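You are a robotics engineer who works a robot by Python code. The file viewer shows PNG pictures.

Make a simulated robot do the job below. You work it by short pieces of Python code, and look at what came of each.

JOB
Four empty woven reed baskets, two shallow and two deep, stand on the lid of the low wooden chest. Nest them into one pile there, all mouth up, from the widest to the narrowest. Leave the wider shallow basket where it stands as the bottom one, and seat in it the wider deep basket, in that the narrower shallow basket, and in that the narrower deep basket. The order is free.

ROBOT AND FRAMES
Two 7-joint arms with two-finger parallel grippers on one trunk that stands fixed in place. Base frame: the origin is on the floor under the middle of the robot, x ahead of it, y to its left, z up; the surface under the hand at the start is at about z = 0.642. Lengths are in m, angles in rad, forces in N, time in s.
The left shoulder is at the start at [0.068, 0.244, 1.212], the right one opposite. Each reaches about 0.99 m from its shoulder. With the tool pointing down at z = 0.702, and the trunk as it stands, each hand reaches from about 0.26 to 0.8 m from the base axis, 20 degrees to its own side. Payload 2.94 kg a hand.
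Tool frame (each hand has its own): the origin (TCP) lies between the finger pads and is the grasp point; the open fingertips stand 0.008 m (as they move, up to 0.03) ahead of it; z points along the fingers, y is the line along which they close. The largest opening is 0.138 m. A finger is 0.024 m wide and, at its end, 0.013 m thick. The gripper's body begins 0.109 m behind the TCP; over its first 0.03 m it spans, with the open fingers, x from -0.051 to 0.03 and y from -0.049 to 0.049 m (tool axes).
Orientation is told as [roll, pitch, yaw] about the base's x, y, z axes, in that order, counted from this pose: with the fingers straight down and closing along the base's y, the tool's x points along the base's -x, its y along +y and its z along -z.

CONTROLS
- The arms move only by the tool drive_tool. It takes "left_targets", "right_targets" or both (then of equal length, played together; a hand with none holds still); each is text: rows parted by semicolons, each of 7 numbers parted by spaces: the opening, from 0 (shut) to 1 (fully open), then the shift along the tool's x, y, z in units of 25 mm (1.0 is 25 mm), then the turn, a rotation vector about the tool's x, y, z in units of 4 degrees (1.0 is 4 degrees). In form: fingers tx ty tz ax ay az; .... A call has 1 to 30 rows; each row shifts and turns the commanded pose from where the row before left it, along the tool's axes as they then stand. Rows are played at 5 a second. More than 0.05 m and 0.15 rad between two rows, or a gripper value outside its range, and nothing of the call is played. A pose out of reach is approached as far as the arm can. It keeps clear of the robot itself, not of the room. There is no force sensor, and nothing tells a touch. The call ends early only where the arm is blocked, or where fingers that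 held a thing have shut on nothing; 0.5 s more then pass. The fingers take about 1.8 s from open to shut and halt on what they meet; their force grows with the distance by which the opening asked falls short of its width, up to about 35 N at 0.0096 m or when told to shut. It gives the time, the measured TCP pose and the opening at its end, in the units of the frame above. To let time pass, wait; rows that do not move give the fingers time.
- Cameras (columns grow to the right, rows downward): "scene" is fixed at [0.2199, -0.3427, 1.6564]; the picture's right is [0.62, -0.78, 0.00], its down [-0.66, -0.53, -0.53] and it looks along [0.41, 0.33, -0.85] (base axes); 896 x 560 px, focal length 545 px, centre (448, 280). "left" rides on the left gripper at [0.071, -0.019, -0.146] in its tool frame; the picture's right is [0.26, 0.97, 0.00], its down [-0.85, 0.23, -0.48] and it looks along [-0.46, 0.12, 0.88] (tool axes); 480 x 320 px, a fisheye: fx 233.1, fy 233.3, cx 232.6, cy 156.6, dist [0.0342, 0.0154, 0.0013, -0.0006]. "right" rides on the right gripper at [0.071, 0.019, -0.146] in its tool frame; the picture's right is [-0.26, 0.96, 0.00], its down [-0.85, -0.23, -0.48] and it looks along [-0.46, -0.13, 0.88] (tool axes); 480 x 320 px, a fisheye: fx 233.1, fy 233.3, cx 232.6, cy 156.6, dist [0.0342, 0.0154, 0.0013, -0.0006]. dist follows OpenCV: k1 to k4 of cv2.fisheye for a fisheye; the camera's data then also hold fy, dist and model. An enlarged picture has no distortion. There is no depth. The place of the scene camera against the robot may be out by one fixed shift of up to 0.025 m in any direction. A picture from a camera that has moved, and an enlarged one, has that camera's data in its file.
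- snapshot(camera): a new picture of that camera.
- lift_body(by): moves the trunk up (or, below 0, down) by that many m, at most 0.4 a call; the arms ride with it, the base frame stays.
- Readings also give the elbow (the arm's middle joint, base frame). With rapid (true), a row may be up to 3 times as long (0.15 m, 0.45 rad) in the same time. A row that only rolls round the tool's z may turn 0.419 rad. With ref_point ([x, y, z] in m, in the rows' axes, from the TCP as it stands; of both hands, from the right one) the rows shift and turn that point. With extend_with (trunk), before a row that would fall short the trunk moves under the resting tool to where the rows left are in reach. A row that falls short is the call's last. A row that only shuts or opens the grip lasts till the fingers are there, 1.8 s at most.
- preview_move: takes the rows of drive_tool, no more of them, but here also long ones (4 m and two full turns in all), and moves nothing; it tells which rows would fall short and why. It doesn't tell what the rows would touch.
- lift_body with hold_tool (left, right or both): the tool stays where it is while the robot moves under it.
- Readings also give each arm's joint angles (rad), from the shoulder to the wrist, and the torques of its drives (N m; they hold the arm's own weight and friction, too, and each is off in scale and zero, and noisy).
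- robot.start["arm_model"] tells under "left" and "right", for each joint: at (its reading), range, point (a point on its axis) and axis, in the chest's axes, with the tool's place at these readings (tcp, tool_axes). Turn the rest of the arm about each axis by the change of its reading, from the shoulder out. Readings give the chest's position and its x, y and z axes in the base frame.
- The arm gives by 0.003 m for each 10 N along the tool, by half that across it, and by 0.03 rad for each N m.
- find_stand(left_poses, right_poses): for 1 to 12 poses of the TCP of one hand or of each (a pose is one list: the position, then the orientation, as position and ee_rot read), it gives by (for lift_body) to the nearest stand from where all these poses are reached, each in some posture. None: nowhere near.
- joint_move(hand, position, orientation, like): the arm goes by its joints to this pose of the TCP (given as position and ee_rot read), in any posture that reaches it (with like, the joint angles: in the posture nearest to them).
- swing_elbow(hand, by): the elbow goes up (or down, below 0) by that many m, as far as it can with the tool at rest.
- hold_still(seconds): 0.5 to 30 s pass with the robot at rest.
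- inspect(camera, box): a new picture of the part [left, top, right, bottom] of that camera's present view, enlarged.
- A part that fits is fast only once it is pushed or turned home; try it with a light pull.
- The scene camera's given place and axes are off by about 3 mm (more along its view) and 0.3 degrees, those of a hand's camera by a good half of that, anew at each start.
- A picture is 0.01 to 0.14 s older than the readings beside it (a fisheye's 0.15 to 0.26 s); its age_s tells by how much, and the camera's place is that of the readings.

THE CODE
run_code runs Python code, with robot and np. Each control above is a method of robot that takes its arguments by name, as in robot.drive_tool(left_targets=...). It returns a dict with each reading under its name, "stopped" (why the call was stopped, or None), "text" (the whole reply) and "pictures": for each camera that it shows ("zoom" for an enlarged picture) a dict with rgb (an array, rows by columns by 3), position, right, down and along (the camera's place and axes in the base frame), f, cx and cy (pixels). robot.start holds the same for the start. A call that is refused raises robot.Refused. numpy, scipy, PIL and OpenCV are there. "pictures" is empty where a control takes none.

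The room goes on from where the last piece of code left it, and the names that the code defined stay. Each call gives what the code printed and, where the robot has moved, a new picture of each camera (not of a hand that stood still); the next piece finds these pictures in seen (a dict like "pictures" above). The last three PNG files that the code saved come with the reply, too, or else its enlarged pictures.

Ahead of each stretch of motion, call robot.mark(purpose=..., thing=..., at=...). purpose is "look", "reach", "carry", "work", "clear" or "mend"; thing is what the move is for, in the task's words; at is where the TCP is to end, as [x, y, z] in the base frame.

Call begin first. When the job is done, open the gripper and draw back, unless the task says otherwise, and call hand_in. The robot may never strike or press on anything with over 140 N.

Request:
begin()

```text
The code runs in /workdir/runs/start0.
time: 0.0
left_position: [0.4818, 0.1671, 1.0267]
left_ee_rot: [0.0, 0.0, 0.001]
left_grip_width: 0.1377
left_joint angles: [1.283, 1.012, -0.859, 1.866, -1.56, 1.827, -2.044]
left_joint torques: [17.67, 5.69, 11.7, -1.32, 1.01, 0.07, 0.12]
left_elbow: [0.3615, 0.4798, 1.1985]
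right_position: [0.603, -0.392, 1.0042]
right_ee_rot: [0.0, -0.002, 0.001]
right_grip_width: 0.1379
right_joint angles: [0.955, 1.1, -0.497, 1.759, 1.412, -1.953, 0.723]
right_joint torques: [21.93, 14.18, 10.66, 1.65, -1.14, -0.22, -0.28]
right_elbow: [0.2994, -0.5301, 1.1407]
trunk travel left (down, up): [-0.371, 0.363]
chest position: [0.0265, 0.0, 1.2]
chest axes: [[0.9974, -0.0004, -0.0725], [0.0004, 1.0, 0.0001], [0.0725, -0.0001, 0.9974]]
at 0 s; pictures: scene, right, left
```

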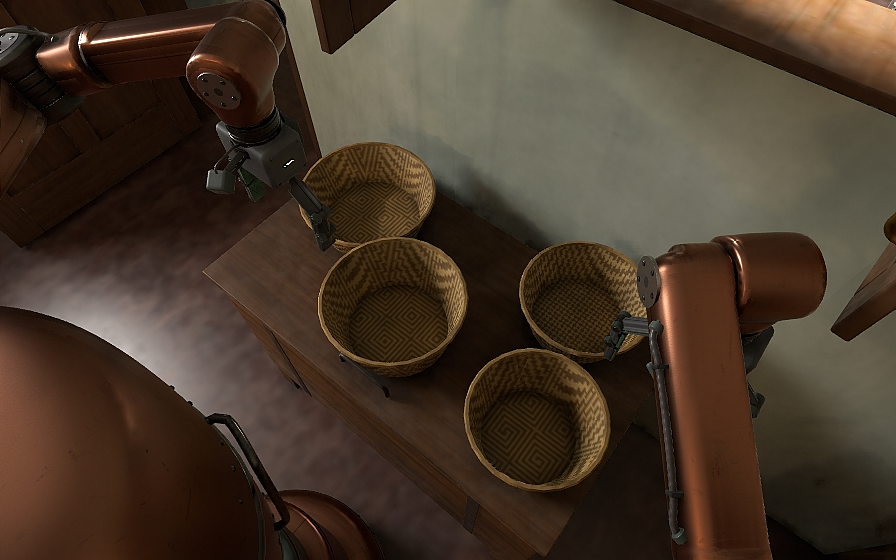

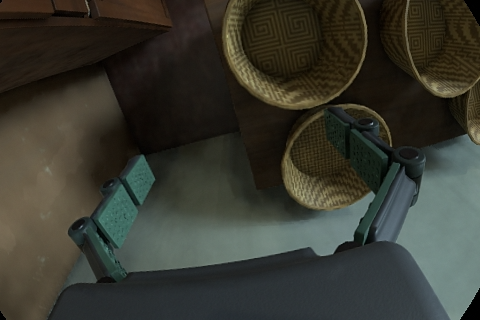

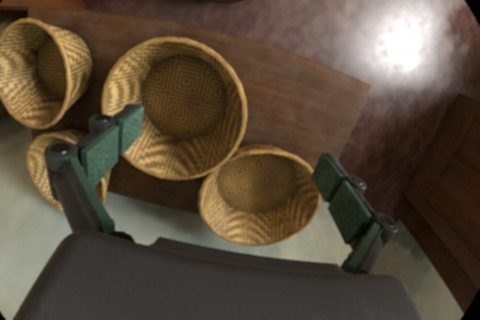

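```python
import cv2, json
from PIL import Image
S=robot.start
print(S.keys())
for k,p in S['pictures'].items():
    print(k,{a:(b if a!='rgb' else b.shape) for a,b in p.items()})
print(S['arm_model'])
Z={}
for n,b in dict(A=[285,125,455,265],B=[305,225,485,390],C=[505,225,665,375],D=[450,335,625,505]).items():
    r=robot.inspect(camera='scene',box=b)
    Z[n]=r['pictures']['zoom']
    print(n,{a:(b if a!='rgb' else b.shape) for a,b in Z[n].items()})
    Image.fromarray(Z[n]['rgb']).save(f'z{n}.png')
```

```text
dict_keys(['stopped', 'text', 'time', 'left_position', 'left_ee_rot', 'left_grip_width', 'left_joint angles', 'left_joint torques', 'left_elbow', 'right_position', 'right_ee_rot', 'right_grip_width', 'right_joint angles', 'right_joint torques', 'right_elbow', 'trunk travel left (down, up)', 'chest position', 'chest axes', 'pictures', 'arm_model'])
scene {'position': array([ 0.2199, -0.3427,  1.6564]), 'right': array([ 0.623 , -0.7822,  0.    ]), 'down': array([-0.6648, -0.5295, -0.5269]), 'along': array([ 0.4121,  0.3283, -0.8499]), 'f': 545.0, 'cx': 448.0, 'cy': 280.0, 'age_s': 0.037, 'rgb': (560, 896, 3)}
right {'position': array([ 0.5327, -0.374 ,  1.1493]), 'right': array([ 2.623e-01,  9.650e-01, -3.000e-04]), 'down': array([ 0.8492, -0.2306,  0.475 ]), 'along': array([ 0.4583, -0.1249, -0.88  ]), 'f': 233.1, 'cx': 232.6, 'cy': 156.6, 'fy': 233.3, 'dist': array([ 0.0342,  0.0154,  0.0013, -0.0006]), 'model': 'fisheye', 'age_s': 0.171, 'rgb': (320, 480, 3)}
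left {'position': array([0.4115, 0.1483, 1.1726]), 'right': array([-2.607e-01,  9.655e-01, -4.000e-04]), 'down': array([0.8499, 0.2298, 0.4742]), 'along': array([ 0.4579,  0.1232, -0.8804]), 'f': 233.1, 'cx': 232.6, 'cy': 156.6, 'fy': 233.3, 'dist': array([ 0.0342,  0.0154,  0.0013, -0.0006]), 'model': 'fisheye', 'age_s': 0.243, 'rgb': (320, 480, 3)}
{'left': {'at': [1.28229, 1.01247, -0.85853, 1.86611, -1.56085, 1.82823, -2.04361], 'range': [[-1.15192, 2.96706], [-0.40143, 2.56563], [-2.56563, 2.56563], [0.03491, 2.51327], [-2.86234, 2.86234], [-2.00713, 2.00713], [-3.00197, 3.00197]], 'point': [[0.0196, 0.1751, 0.0001], [0.0405, 0.2444, 0.015], [0.122, 0.3217, 0.0137], [0.333, 0.4802, 0.0198], [0.4076, 0.3994, 0.0537], [0.4483, 0.1673, 0.1167], [0.4523, 0.1672, 0.0618]], 'axis': [[0.0001, -0.9554, -0.2954], [0.2843, -0.2832, 0.916], [-0.7254, -0.6882, 0.0124], [0.1945, -0.2222, -0.9554], [-0.4205, 0.8611, -0.2859], [0.8881, 0.4551, 0.0646], [-0.0726, 0.0001, 0.9974]], 'slides': [False, False, False, False, False, False, False], 'tcp': [0.4669, 0.1672, -0.1396], 'tool_axes': [[-0.9974, 0.0003, -0.0726], [0.0003, 1.0, -0.0001], [0.0726, -0.0001, -0.9974]]}, 'right': {'at': [0.954, 1.09973, -0.49794, 1.75929, 1.4118, -1.9539, 0.72257], 'range': [[-1.15192, 2.96706], [-0.40143, 2.56563], [-2.56563, 2.56563], [0.03491, 2.51327], [-2.86234, 2.86234], [-2.00713, 2.00713], [-3.00197, 3.00197]], 'point': [[0.0196, -0.1748, 0.0001], [0.0374, -0.246, 0.009], [0.1012, -0.3364, -0.0105], [0.2752, -0.5322, -0.0432], [0.3714, -0.4866, 0.0005], [0.5713, -0.3915, 0.1031], [0.5753, -0.3915, 0.0482]], 'axis': [[-0.0001, -0.9553, 0.2956], [-0.5781, -0.2412, -0.7795], [0.5686, -0.8042, -0.1729], [-0.2381, -0.3621, 0.9012], [0.6669, 0.6136, 0.4227], [0.6595, -0.7502, 0.0485], [0.0725, -0.0008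, -0.9974]], 'slides': [False, False, False, False, False, False, False], 'tcp': [0.5899, -0.3917, -0.1533], 'tool_axes': [[-0.9974, 0.0001, -0.0725], [0.0002, 1.0, -0.0008], [0.0725, -0.0008, -0.9974]]}}
A {'position': array([ 0.2199, -0.3427,  1.6564]), 'right': array([ 0.623 , -0.7822,  0.    ]), 'down': array([-0.6648, -0.5295, -0.5269]), 'along': array([ 0.4121,  0.3283, -0.8499]), 'f': 2179.9, 'cx': 760.0, 'cy': 620.0, 'age_s': 0.037, 'rgb': (560, 896, 3)}
B {'position': array([ 0.2199, -0.3427,  1.6564]), 'right': array([ 0.623 , -0.7822,  0.    ]), 'down': array([-0.6648, -0.5295, -0.5269]), 'along': array([ 0.4121,  0.3283, -0.8499]), 'f': 1849.6, 'cx': 627.9, 'cy': 186.7, 'age_s': 0.037, 'rgb': (560, 896, 3)}
C {'position': array([ 0.2199, -0.3427,  1.6564]), 'right': array([ 0.623 , -0.7822,  0.    ]), 'down': array([-0.6648, -0.5295, -0.5269]), 'along': array([ 0.4121,  0.3283, -0.8499]), 'f': 2034.5, 'cx': -63.5, 'cy': 205.3, 'age_s': 0.037, 'rgb': (560, 896, 3)}
D {'position': array([ 0.2199, -0.3427,  1.6564]), 'right': array([ 0.623 , -0.7822,  0.    ]), 'down': array([-0.6648, -0.5295, -0.5269]), 'along': array([ 0.4121,  0.3283, -0.8499]), 'f': 1795.2, 'cx': 153.2, 'cy': -181.2, 'age_s': 0.037, 'rgb': (560, 896, 3)}
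at 0 s; pictures: zB.png, zC.png, zD.png
```

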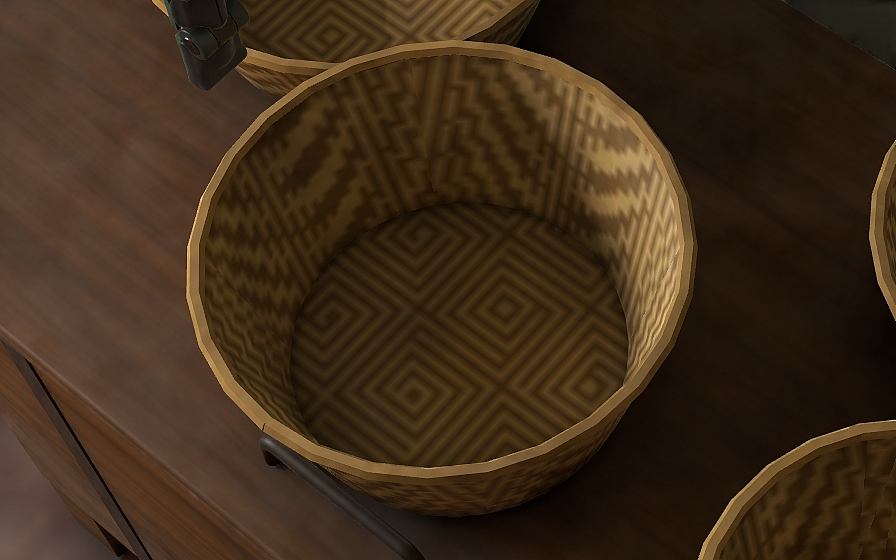

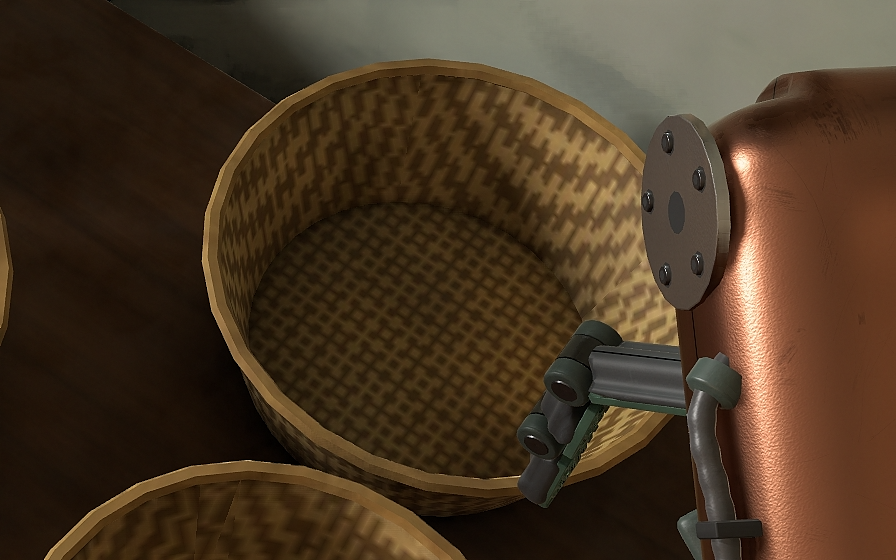

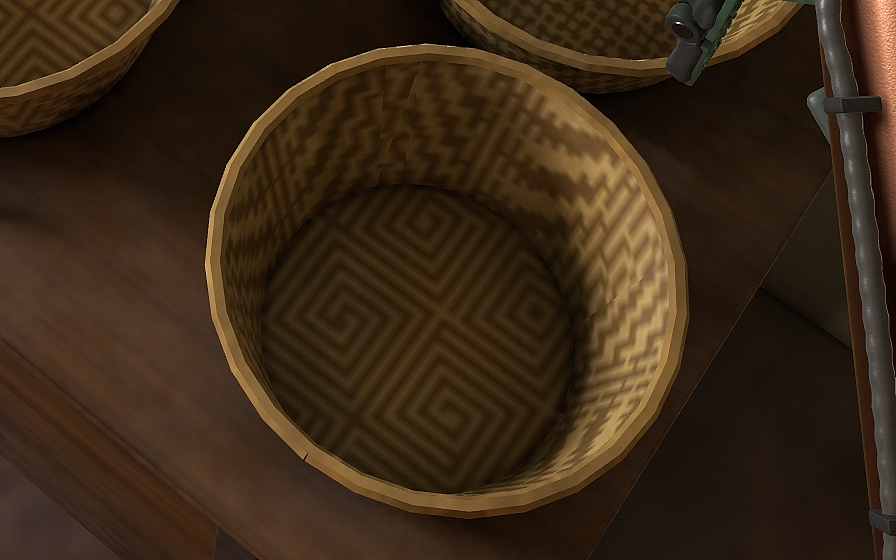

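View /workdir/runs/start0/zA.png

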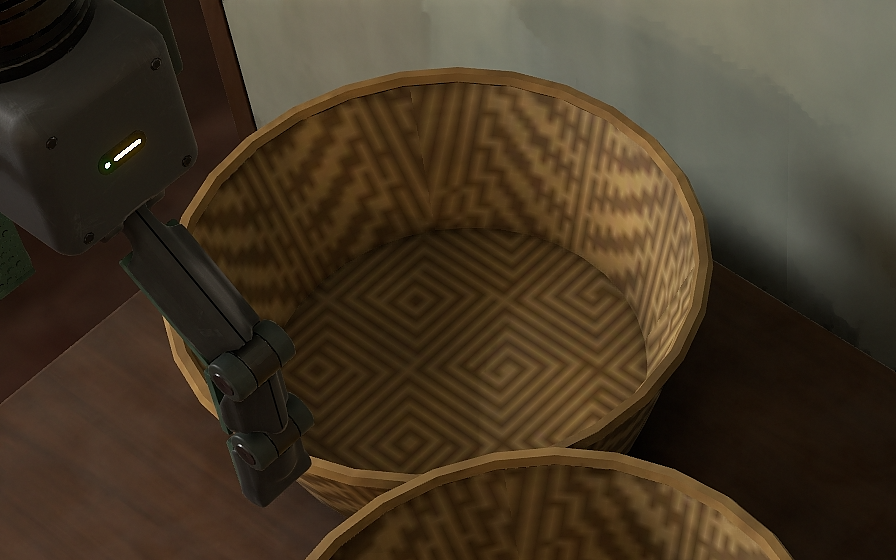

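```python
H={}
for n,(c,b) in dict(L1=('left',[90,25,330,255]),L2=('left',[0,5,130,215]),R1=('right',[210,0,420,220])).items():
    r=robot.inspect(camera=c,box=b)
    H[n]=r['pictures']['zoom']
    print(n,{a:(b if a!='rgb' else b.shape) for a,b in H[n].items()})
    Image.fromarray(H[n]['rgb']).save(f'h{n}.png')
```

```text
L1 {'position': array([0.4115, 0.1483, 1.1726]), 'right': array([-2.607e-01,  9.655e-01, -4.000e-04]), 'down': array([0.8499, 0.2298, 0.4742]), 'along': array([ 0.4579,  0.1232, -0.8804]), 'f': 381.1, 'cx': 293.3, 'cy': 278.9, 'age_s': 0.243, 'rgb': (480, 480, 3)}
L2 {'position': array([0.4115, 0.1483, 1.1726]), 'right': array([-2.607e-01,  9.655e-01, -4.000e-04]), 'down': array([0.8499, 0.2298, 0.4742]), 'along': array([ 0.4579,  0.1232, -0.8804]), 'f': 324.6, 'cx': 594.4, 'cy': 361.6, 'age_s': 0.243, 'rgb': (480, 480, 3)}
R1 {'position': array([ 0.5327, -0.374 ,  1.1493]), 'right': array([ 2.623e-01,  9.650e-01, -3.000e-04]), 'down': array([ 0.8492, -0.2306,  0.475 ]), 'along': array([ 0.4583, -0.1249, -0.88  ]), 'f': 358.7, 'cx': 46.7, 'cy': 355.8, 'age_s': 0.171, 'rgb': (480, 480, 3)}
at 0 s; pictures: hL1.png, hL2.png, hR1.png
```

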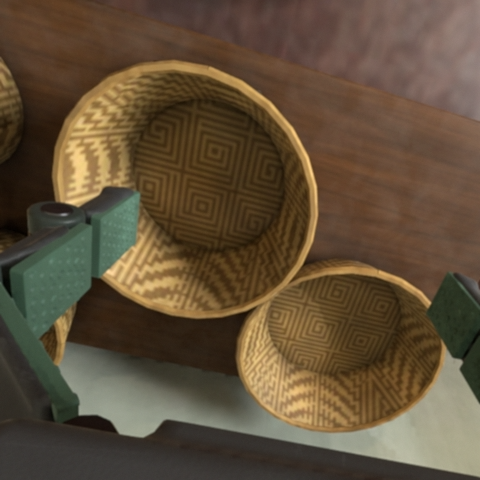

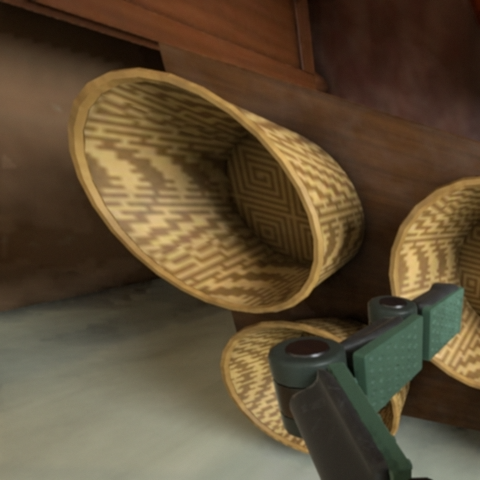

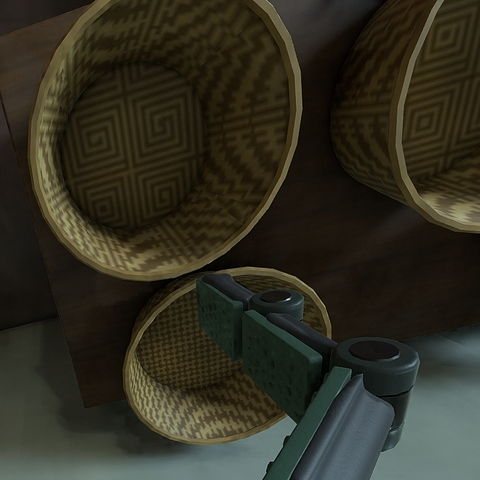

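```python
from scipy.optimize import least_squares
def ray(p,uv):
    uv=np.atleast_2d(np.array(uv,float))
    if p.get('model')=='fisheye':
        K=np.array([[p['f'],0,p['cx']],[0,p['fy'],p['cy']],[0,0,1]])
        n=cv2.fisheye.undistortPoints(uv.reshape(-1,1,2),K,np.array(p['dist'])).reshape(-1,2)
    else:
        n=(uv-[p['cx'],p['cy']])/p['f']
    d=n[:,:1]*p['right']+n[:,1:]*p['down']+p['along']
    return d/np.linalg.norm(d,axis=1,keepdims=True)
def onz(p,uv,z,sh=0):
    d=ray(p,uv);o=p['position']+sh
    return o+d*((z-o[2])/d[:,2:3])
def proj(p,X,sh=0):
    X=np.atleast_2d(X)-(p['position']+sh)
    c=np.stack([X@p['right'],X@p['down'],X@p['along']],1)
    if p.get('model')=='fisheye':
        r=np.hypot(c[:,0],c[:,1]);th=np.arctan2(r,c[:,2]);k=p['dist']
        td=th*(1+k[0]*th**2+k[1]*th**4+k[2]*th**6+k[3]*th**8)
        return np.stack([p['f']*td*c[:,0]/r+p['cx'],p['fy']*td*c[:,1]/r+p['cy']],1)
    return c[:,:2]/c[:,2:]*p['f']+[p['cx'],p['cy']]
rim={'A':[(Z['A'],1,[(458,67),(390,73),(325,92),(262,127),(215,170),(182,219),(168,335),(186,383),(360,479),(525,74),(590,95),(645,128),(684,170),(706,219),(713,265),(708,310),(686,357),(648,400)]),
          (H['L1'],0,[(237,355),(243,385),(270,414),(310,430),(350,431),(395,416),(428,388),(444,355),(420,291),(385,273),(345,266),(255,311)])],
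     'B':[(Z['B'],1,[(415,42),(490,42),(557,59),(616,93),(662,141),(688,196),(697,249),(689,307),(663,361),(618,412),(560,451),(497,473),(430,479),(360,474),(298,451),(243,411),(205,357),(187,296),(190,237),(210,181),(245,128),(292,90),(350,59)]),
          (H['L1'],0,[(170,60),(125,69),(85,97),(61,135),(53,180),(140,303),(195,318),(245,311),(290,280),(313,240),(318,200),(307,153),(280,112),(240,80),(210,66)]),
          (H['R1'],0,[(438,0),(412,50),(398,100),(395,160),(407,200),(440,226),(470,232)])],
     'C':[(Z['C'],1,[(425,58),(365,65),(305,86),(258,120),(222,165),(205,213),(202,262),(215,318),(245,375),(292,427),(352,466),(420,489),(487,495),(600,470),(650,440),(490,65),(555,88),(612,122)]),
          (H['R1'],0,[(123,375),(130,405),(160,434),(200,445),(240,439),(272,422),(130,338),(160,297),(240,267),(280,271),(315,293),(330,322)])],
     'D':[(Z['D'],1,[(428,44),(365,51),(305,77),(258,116),(226,165),(209,216),(206,275),(219,340),(250,402),(299,456),(358,496),(425,516),(490,517),(555,501),(612,465),(655,412),(681,352),(688,288),(677,222),(648,165),(605,114),(550,74),(490,51)]),
          (H['R1'],0,[(95,0),(60,45),(38,95),(30,150),(36,200),(62,245),(100,272),(150,282),(200,267),(245,234),(282,185),(300,130),(301,75),(290,35),(268,0)]),
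          (H['L2'],0,[(135,68),(95,77),(73,105),(70,140),(85,190),(120,243),(170,284),(220,307),(265,313),(300,302),(322,270),(321,225),(298,175),(260,127),(215,95),(175,75)])]}
names='ABCD'
def res(x):
    sh=x[16:19];out=[]
    for i,n in enumerate(names):
        cx,cy,z,r=x[4*i:4*i+4]
        for p,s,uv in rim[n]:
            P=onz(p,uv,z,sh*s)
            out+=list((np.hypot(P[:,0]-cx,P[:,1]-cy)-r)*1000)
    out+=list(sh*1000/15)
    return np.array(out)
x0=[.7,.3,.75,.14,.55,.1,.8,.14,.75,-.2,.75,.12,.5,-.25,.8,.12,0,0,0]
f=least_squares(res,x0,loss='soft_l1');print(f.x[:16].reshape(4,4).round(4),f.x[16:],np.std(f.fun))
SH=f.x[16:];B={n:f.x[4*i:4*i+4].copy() for i,n in enumerate(names)}
flo={'A':[(430,231),(480,227),(540,236),(590,260),(630,300),(647,350),(370,251),(320,285)],
'B':[(470,202),(400,212),(340,246),(303,295),(290,360),(300,415),(540,216),(590,252),(620,300),(628,350)],
'C':[(400,201),(340,210),(285,240),(255,290),(250,330),(470,213),(530,246),(575,300)],
'D':[(400,184),(340,196),(290,235),(265,290),(265,360),(460,193),(520,230),(560,285),(577,350),(560,420),(520,470)]}
for n in names:
    P=onz(Z[n],flo[n],0.648,SH)
    g=least_squares(lambda x:np.hypot(P[:,0]-x[0],P[:,1]-x[1])-x[2],[*B[n][:2],.1]);print(n,g.x.round(4),np.std(g.fun))
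    g=least_squares(lambda x:np.hypot(*(onz(Z[n],flo[n],x[0],SH)[:,:2]-B[n][:2]).T)-x[1],[.65,.1]);print('  z,r',g.x.round(4),np.std(g.fun))
sc=S['pictures']['scene']
print(onz(sc,[(203,271),(290,200),(440,195),(530,248),(545,558),(632,425)],.642,SH))
```

```text
[[ 0.7525  0.3122  0.7358  0.1531]
 [ 0.5698  0.0713  0.7688  0.1423]
 [ 0.8237 -0.2109  0.7364  0.1335]
 [ 0.5494 -0.2696  0.7684  0.1232]] [0.00956145 0.00909133 0.010906  ] 1.5061109479643828
A [0.7513 0.3081 0.1106] 0.00022954713155832953
  z,r [0.6409 0.1131] 0.0007408425883952063
B [0.5689 0.0704 0.1042] 0.0006767435990071097
  z,r [0.6456 0.1045] 0.0006890323618192907
C [ 0.8214 -0.2115  0.0968] 0.0007778873722067739
  z,r [0.6441 0.097 ] 0.0007849767014999139
D [ 0.5483 -0.271   0.0893] 0.0007113507266897092
  z,r [0.6438 0.0896] 0.0011405245919292888
[[ 0.40377604  0.50579191  0.642     ]
 [ 0.66619303  0.50620576  0.642     ]
 [ 0.90608637  0.2304656   0.642     ]
 [ 0.91161504 -0.03100933  0.642     ]
 [ 0.39798937 -0.40785852  0.642     ]
 [ 0.69087252 -0.41299409  0.642     ]]
at 0 s; pictures: none, as the robot has not moved
```

```python
for n,(c,b) in dict(r1=('scene',[455,420,545,500]),r2=('scene',[590,295,670,370]),r3=('right',[370,10,470,110])).items():
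    r=robot.inspect(camera=c,box=b)
    H[n]=r['pictures']['zoom']
    print(n,{a:(b if a!='rgb' else b.shape) for a,b in H[n].items()})
    Image.fromarray(H[n]['rgb']).save(f'h{n}.png')
for uv in [(330,52),(395,0),(620,3),(890,110),(835,335),(318,150)]:
    d=ray(sc,uv)[0];o=sc['position']+SH
    print(uv,[(o+d*(x-o[0])/d[0]).round(3) for x in (0.8,0.9,1.0)])
```

```text
r1 {'position': array([ 0.2199, -0.3427,  1.6564]), 'right': array([ 0.623 , -0.7822,  0.    ]), 'down': array([-0.6648, -0.5295, -0.5269]), 'along': array([ 0.4121,  0.3283, -0.8499]), 'f': 3814.8, 'cx': 84.0, 'cy': -980.0, 'age_s': 0.037, 'rgb': (560, 896, 3)}
r2 {'position': array([ 0.2199, -0.3427,  1.6564]), 'right': array([ 0.623 , -0.7822,  0.    ]), 'down': array([-0.6648, -0.5295, -0.5269]), 'along': array([ 0.4121,  0.3283, -0.8499]), 'f': 4069.1, 'cx': -910.9, 'cy': -112.0, 'age_s': 0.037, 'rgb': (560, 896, 3)}
r3 {'position': array([ 0.5327, -0.374 ,  1.1493]), 'right': array([ 2.623e-01,  9.650e-01, -3.000e-04]), 'down': array([ 0.8492, -0.2306,  0.475 ]), 'along': array([ 0.4583, -0.1249, -0.88  ]), 'f': 250.2, 'cx': -56.6, 'cy': 536.2, 'age_s': 0.171, 'rgb': (480, 480, 3)}
(330, 52) [array([0.8  , 0.405, 1.021]), array([0.9  , 0.535, 0.907]), array([1.   , 0.664, 0.794])]
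(395, 0) [array([0.8  , 0.223, 1.191]), array([0.9  , 0.321, 1.107]), array([1.   , 0.418, 1.023])]
(620, 3) [array([ 0.8  , -0.122,  1.316]), array([ 0.9  , -0.085,  1.255]), array([ 1.   , -0.048,  1.193])]
(890, 110) [array([ 0.8  , -0.405,  1.32 ]), array([ 0.9  , -0.418,  1.259]), array([ 1.   , -0.43 ,  1.198])]
(835, 335) [array([ 0.8  , -0.537,  1.013]), array([ 0.9  , -0.573,  0.898]), array([ 1.   , -0.608,  0.784])]
(318, 150) [array([0.8  , 0.533, 0.688]), array([0.9  , 0.685, 0.517]), array([1.   , 0.837, 0.345])]
at 0 s; pictures: hr1.png, hr2.png, hr3.png
```

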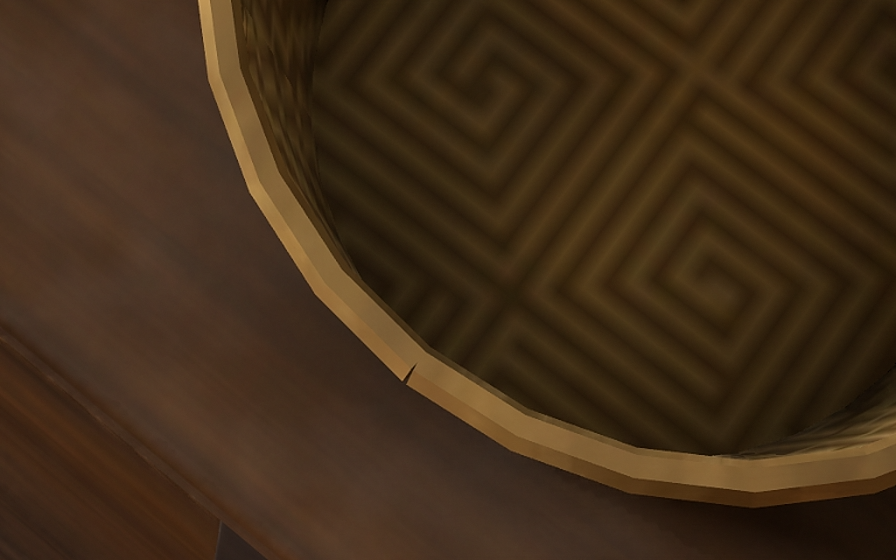

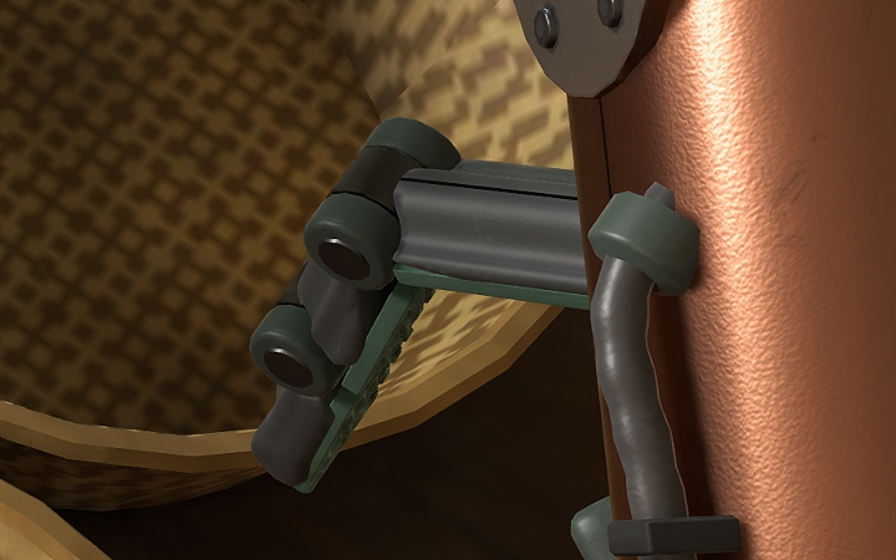

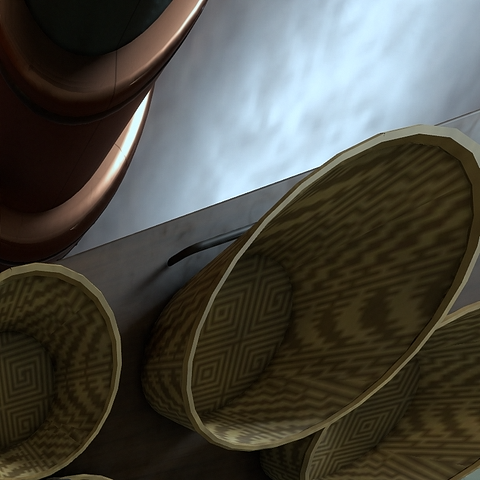

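```python
from scipy.spatial.transform import Rotation as Rot, Slerp
from scipy.interpolate import PchipInterpolator, CubicSpline
R0=np.diag([-1.,1,-1]);ez=np.array([0,0,1.])
def Rof(rpy): return Rot.from_euler('xyz',rpy).as_matrix()@R0
def rpy(R): return Rot.from_matrix(R@R0.T).as_euler('xyz')
def U(az): a=np.radians(az);return np.array([np.cos(a),np.sin(a),0])
def Rgrip(az,tilt,sgn):
    u=U(az);t=np.radians(tilt)
    z=-np.sin(t)*u-np.cos(t)*ez;y=sgn*(np.cos(t)*u-np.sin(t)*ez)
    return np.stack([np.cross(y,z),y,z],1)
CMD={h:[np.array(S[h+'_position']),Rof(S[h+'_ee_rot']),1.0] for h in('left','right')}
def path(start,wps,v=0.04,w=0.11,n=None,sm=0.02):
    P=[start]+list(wps)
    L=[max(np.linalg.norm(b[0]-a[0])/v,Rot.from_matrix(a[1].T@b[1]).magnitude()/w,1e-3) for a,b in zip(P,P[1:])]
    s=np.r_[0,np.cumsum(L)]
    if n is None: n=int(np.ceil(s[-1]))+2
    vel=np.ones(n)
    if n>=5: vel[0]=vel[-1]=.35;vel[1]=vel[-2]=.75
    elif n>=3: vel[0]=vel[-1]=.55
    t=np.minimum(np.cumsum(vel)/vel.sum()*s[-1],s[-1])
    pos=PchipInterpolator(s,np.array([p[0] for p in P]))(t) if len(P)>2 else P[0][0]+np.outer(t/s[-1],P[1][0]-P[0][0])
    Rs=Slerp(s,Rot.from_matrix([p[1] for p in P]))(t).as_matrix()
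    g=np.interp(t,s,[p[2] for p in P])
    return [[a,b,c] for a,b,c in zip(pos,Rs,g)]
def rows(start,poses):
    out=[];p,R,_=start
    for q,Q,g in poses:
        d=R.T@(q-p)/0.025;a=np.degrees(Rot.from_matrix(R.T@Q).as_rotvec())/4
        out.append(' '.join(f'{x:.4f}' for x in [g,*d,*a]));p,R=q,Q
    return '; '.join(out)
LAST=S
def play(**hp):
    global LAST
    r=robot.drive_tool(**{h+'_targets':rows(CMD[h],ps) for h,ps in hp.items()})
    LAST=r
    for h,ps in hp.items():
        CMD[h]=list(ps[-1])
        e=np.array(r[h+'_position'])-CMD[h][0];ea=Rot.from_matrix(Rof(r[h+'_ee_rot'])@CMD[h][1].T).as_rotvec()
        print(h,'t',r['time'],'pos',r[h+'_position'],'err mm',(e*1000).round(1),'deg',np.degrees(ea).round(2),'grip',r[h+'_grip_width'],'stopped',r['stopped'])
        print('  q',r[h+'_joint angles'],'tq',r[h+'_joint torques'],'elbow',r[h+'_elbow'])
    return r
def go(h,wps,**k): return play(**{h:path(CMD[h],wps,**k)})
def rimpt(n,az,c=None,z=None):
    b=B[n];c=b[:2] if c is None else c
    return np.r_[c,b[2] if z is None else z]+(b[3]-0.005)*U(az)
RB=Rgrip(135,14,1);gB=rimpt('B',135)
preB=gB-0.065*RB[:,2]
pB=rimpt('B',135,B['A'][:2],0.774)
print(gB,preB,pB,rpy(RB))
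print(robot.preview_move(left_targets=rows(CMD['left'],[[preB,RB,.35],[gB,RB,.35],[gB+.13*ez,RB,.35],[pB+.13*ez,RB,.35],[pB,RB,.35]]))['text'])
RC=Rgrip(232,18,-1);gC=rimpt('C',232);RC2=Rgrip(222,18,-1);pC=rimpt('C',222,B['A'][:2],0.79)
print(gC,pC,rpy(RC))
print(robot.preview_move(right_targets=rows(CMD['right'],[[gC-0.07*RC[:,2],RC,.35],[gC-.01*RC[:,2],RC,.35],[gC+.16*ez,RC,.35],[pC+.13*ez,RC2,.35],[pC,RC2,.35]]))['text'])
```

```text
[0.47276411 0.16835827 0.76884655] [0.46164491 0.17947747 0.83191577] [0.65542295 0.409277   0.774     ] [-0.2443461   0.          0.78539816]
every row is in reach
[ 0.74459062 -0.31213023  0.7363959 ] [0.65698071 0.22621053 0.79      ] [ 0.31415927  0.         -0.66322512]
right hand would fall short: row 4, 5 (row 4: the arm would meet the other arm; short by 0.086 m and 0.035 rad; another posture of the arm reaches the last pose; with extend_with the robot looks for a place from which the rows are in reach)
at 0 s; pictures: scene
```

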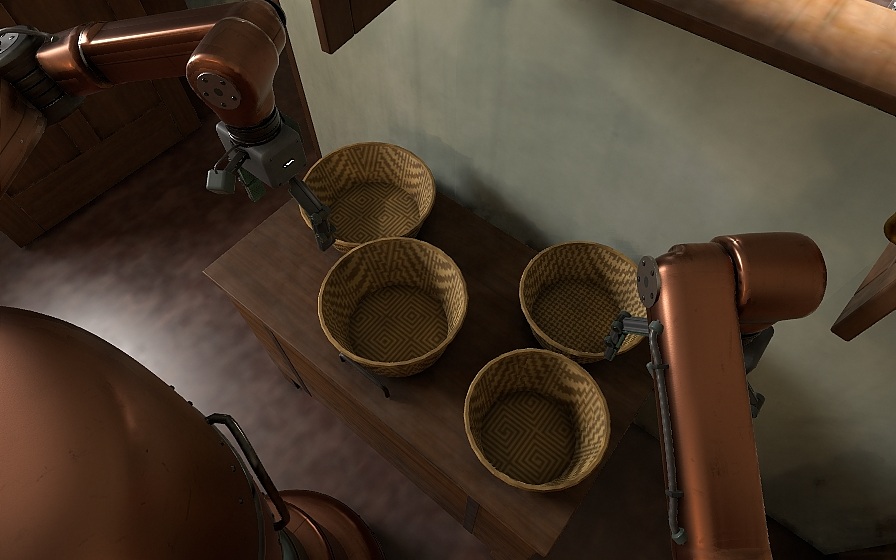

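```python
robot.mark(purpose='reach',thing='the wider deep basket',at=gB.tolist())
r=go('left',[[preB,RB,.36]])
```

```text
left t 2.5 pos [0.4608, 0.1783, 0.832] err mm [-0.8 -1.2  0.1] deg [-0.27 -0.03 -0.02] grip 0.0493 stopped None
  q [0.836, 1.107, -0.911, 2.054, -1.946, 1.319, -1.304] tq [13.87, 7.79, 10.87, 1.25, 0.81, -0.18, 0.11] elbow [0.2755, 0.5396, 1.1008]
at 2 s; pictures: scene, left
```

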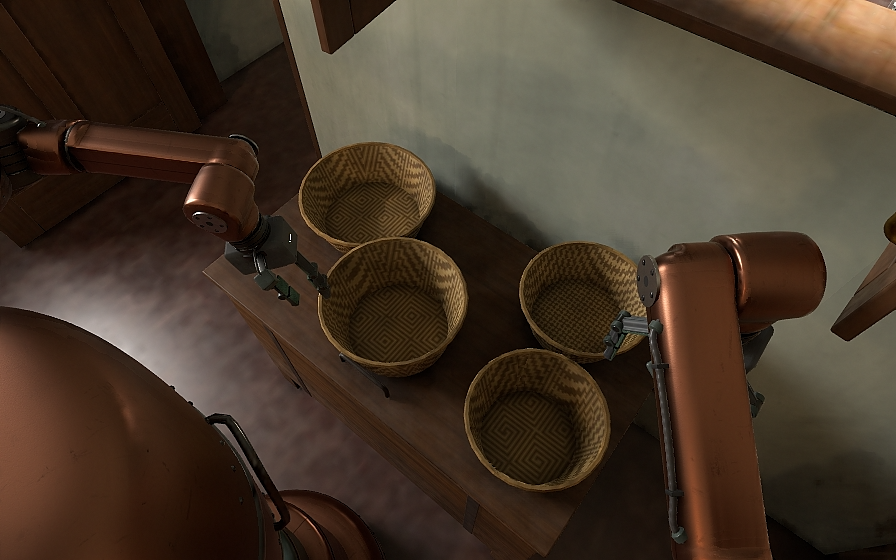

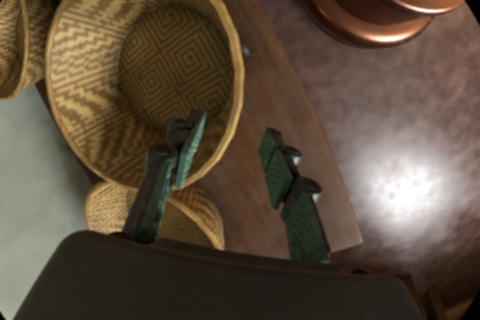

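```python
def circ(c,r,nrm=ez,n=120):
    nrm=np.array(nrm,float);nrm=nrm/np.linalg.norm(nrm);a=np.cross([0,1,0],nrm);a/=np.linalg.norm(a);b=np.cross(nrm,a)
    t=np.linspace(0,2*np.pi,n,endpoint=False)
    return np.array(c)+r*(np.outer(np.cos(t),a)+np.outer(np.sin(t),b))
def over(p,sets,fn,sh=0,k=1):
    im=cv2.resize(p['rgb'],None,fx=k,fy=k,interpolation=cv2.INTER_CUBIC).copy()
    cols=[(255,0,0),(0,255,255),(255,0,255),(0,255,0),(255,255,255),(60,120,255)]
    for i,X in enumerate(sets):
        X=np.atleast_2d(X);X=X[(X-p['position'])@p['along']>0.01]
        for u,v in proj(p,X,sh):
            if abs(u)<5000 and abs(v)<5000: cv2.circle(im,(int(round(u*k)),int(round(v*k))),1,cols[i%6],-1)
    Image.fromarray(im).save(fn)
def zoom(c,b): return robot.inspect(camera=c,box=b)['pictures']['zoom']
rings=[circ(B[n][:3],B[n][3]) for n in names]
H['L3']=zoom('left',[35,0,315,270]);over(H['L3'],rings+[[gB,preB]],'a.png',k=2)
H['S3']=zoom('scene',[220,130,480,330]);over(H['S3'],rings+[[gB,preB]],'b.png',SH)
```

```text
at 2 s; pictures: a.png, b.png
```

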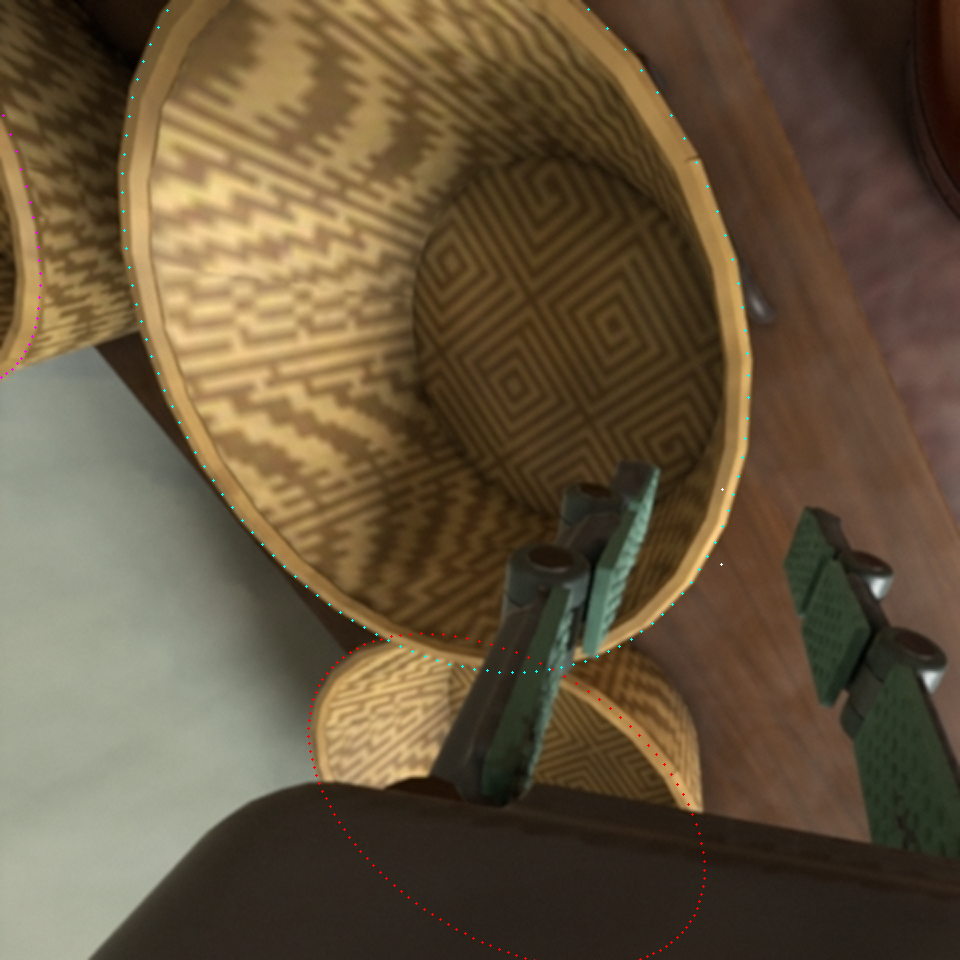

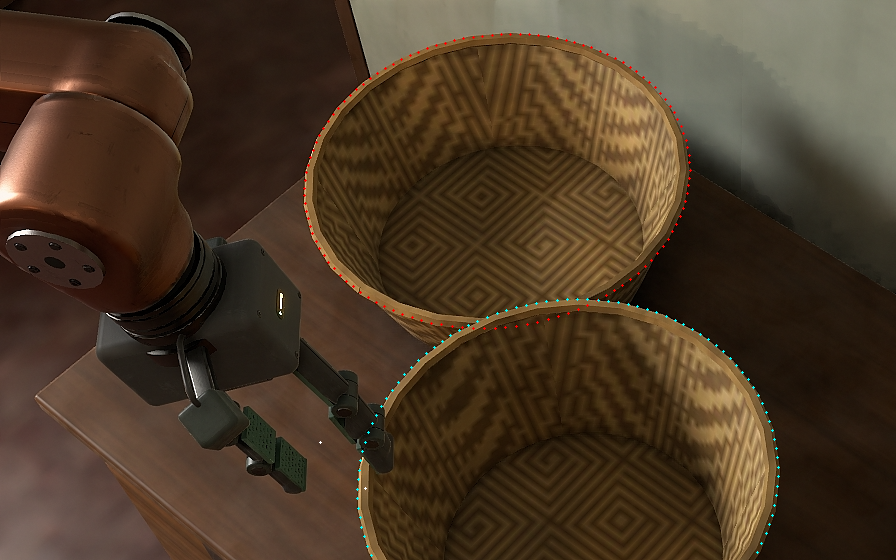

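```python
def pose(r,h): return np.array(r[h+'_position']),Rof(r[h+'_ee_rot'])
def ontoolx(p,uv,h,x=0.012,r=None):
    t,R=pose(r or LAST,h);o=R.T@(p['position']-t);d=ray(p,uv)@R
    return o+d*((x-o[0])/d[:,:1])
print(ontoolx(H['L3'],np.array([(660,467),(806,508),(835,558),(868,625),(620,463),(598,655)])/2,'left').round(4))
```

```text
[[ 0.012  -0.024   0.0315]
 [ 0.012   0.0258  0.0283]
 [ 0.012   0.0294 -0.0071]
 [ 0.012   0.031  -0.0401]
 [ 0.012  -0.0362  0.0254]
 [ 0.012  -0.0243 -0.0709]]
at 2 s; pictures: none, as the robot has not moved
```

```python
gB2=gB-0.004*RB[:,2]
ps=path(CMD['left'],[[gB2,RB,.25]],v=0.025)+[[gB2,RB,0.]]
r=play(left=ps)
H['L4']=zoom('left',[170,60,320,210]);over(H['L4'],rings,'a.png',k=2)
```

```text
left t 4.8 pos [0.4733, 0.168, 0.7731] err mm [ 1.2 -1.   0.4] deg [-0.19 -0.43 -0.42] grip 0.0137 stopped None
  q [0.789, 1.025, -0.97, 1.951, -2.049, 1.244, -1.34] tq [13.83, 7.72, 10.68, 2.32, 0.94, 0.12, 0.27] elbow [0.2772, 0.523, 1.0639]
at 5 s; pictures: scene, left, a.png
```

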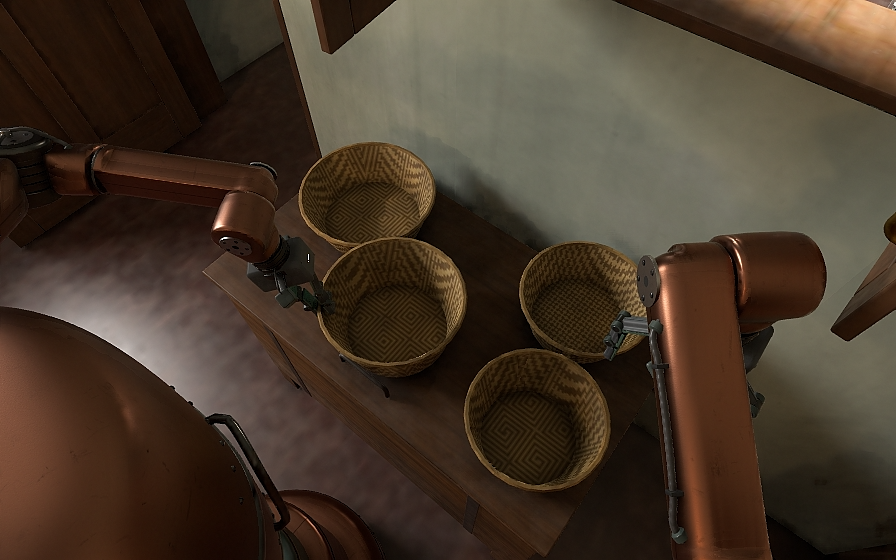

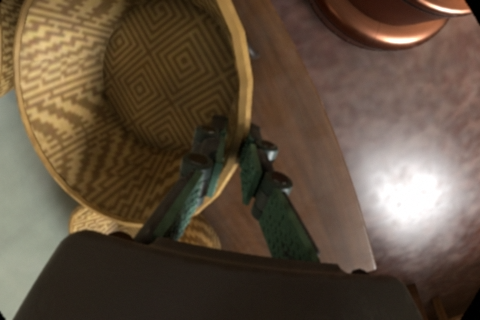

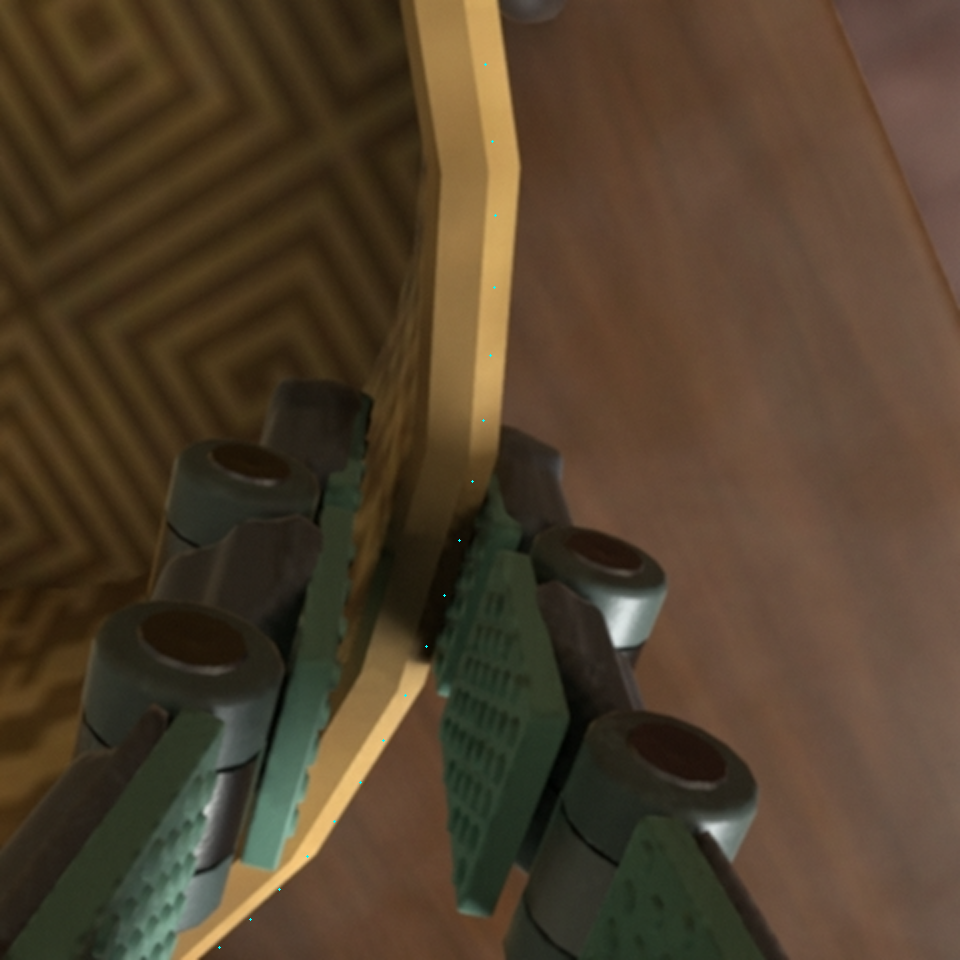

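```python
r=robot.inspect(camera='left',box=[170,60,320,210]);print(r['text'])
over(r['pictures']['zoom'],rings,'a.png',k=2)
p=zoom('scene',[260,225,480,385]);over(p,rings,'b.png',SH)
```

```text
2.93 times; it has an f, cx and cy of its own
at 5 s; pictures: a.png, b.png
```

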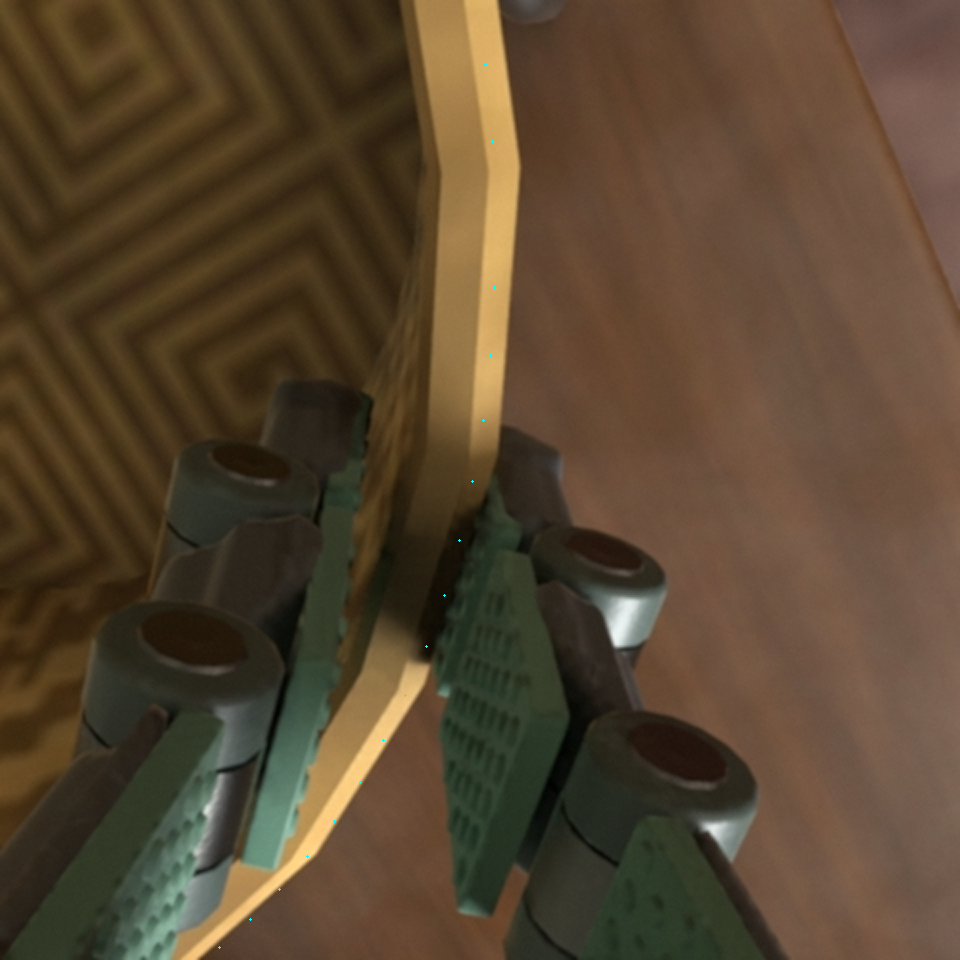

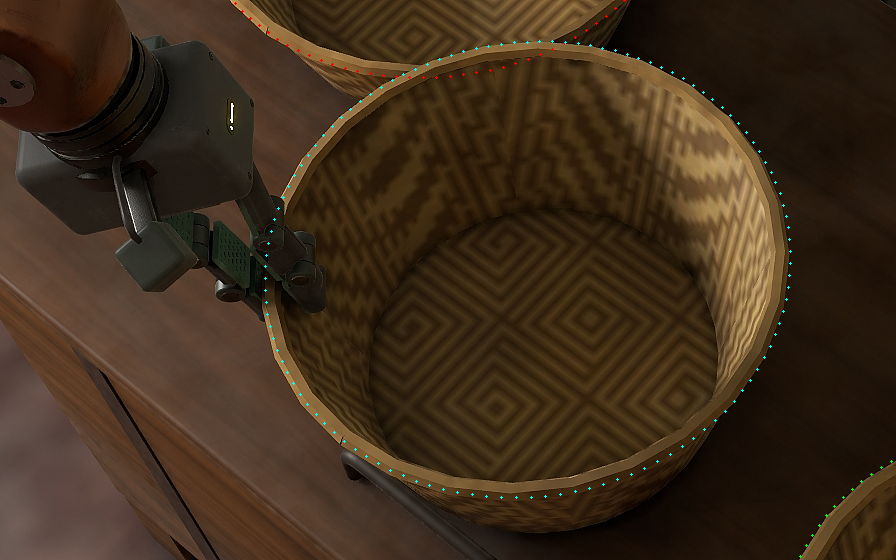

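```python
robot.mark(purpose='carry',thing='the wider deep basket',at=(pB-0.004*RB[:,2]).tolist())
dAB=np.r_[B['A'][:2]-B['B'][:2],0]
r=go('left',[[gB2+0.125*ez,RB,0.]],v=0.025)
```

```text
left t 6.6 pos [0.4724, 0.1686, 0.8978] err mm [ 0.3 -0.4  0.1] deg [ 0.3   0.14 -0.08] grip 0.0137 stopped None
  q [0.951, 1.112, -0.86, 2.063, -1.833, 1.428, -1.281] tq [15.54, 7.61, 11.98, 0.78, 0.99, -0.36, 0.08] elbow [0.2939, 0.532, 1.1253]
at 7 s; pictures: scene, left
```

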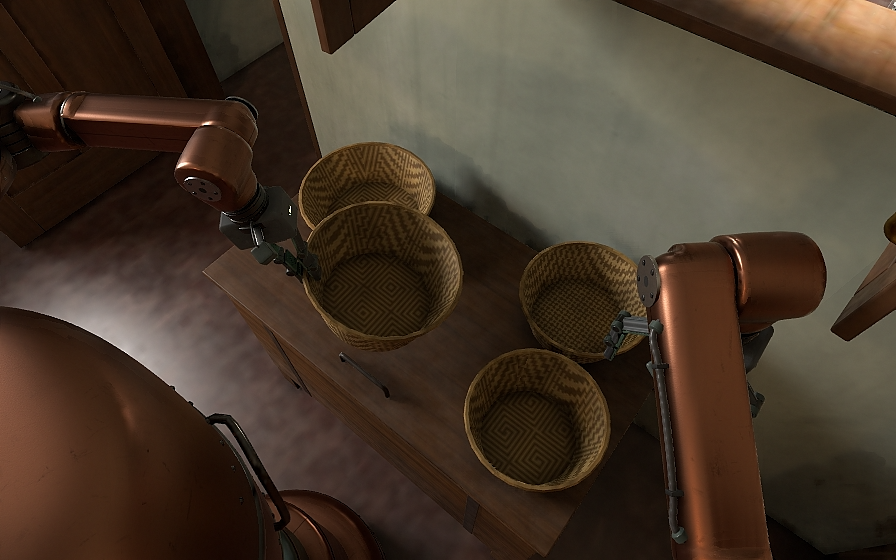

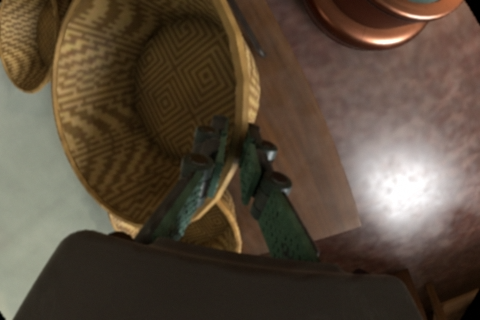

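```python
H['L5']=zoom('left',[40,0,300,260]);over(H['L5'],[],'a.png',k=2)
H['S5']=zoom('scene',[280,190,480,360]);over(H['S5'],[],'b.png',SH)
H['L6']=zoom('left',[170,60,320,210]);over(H['L6'],[],'c.png',k=2)
```

```text
at 7 s; pictures: a.png, b.png, c.png
```

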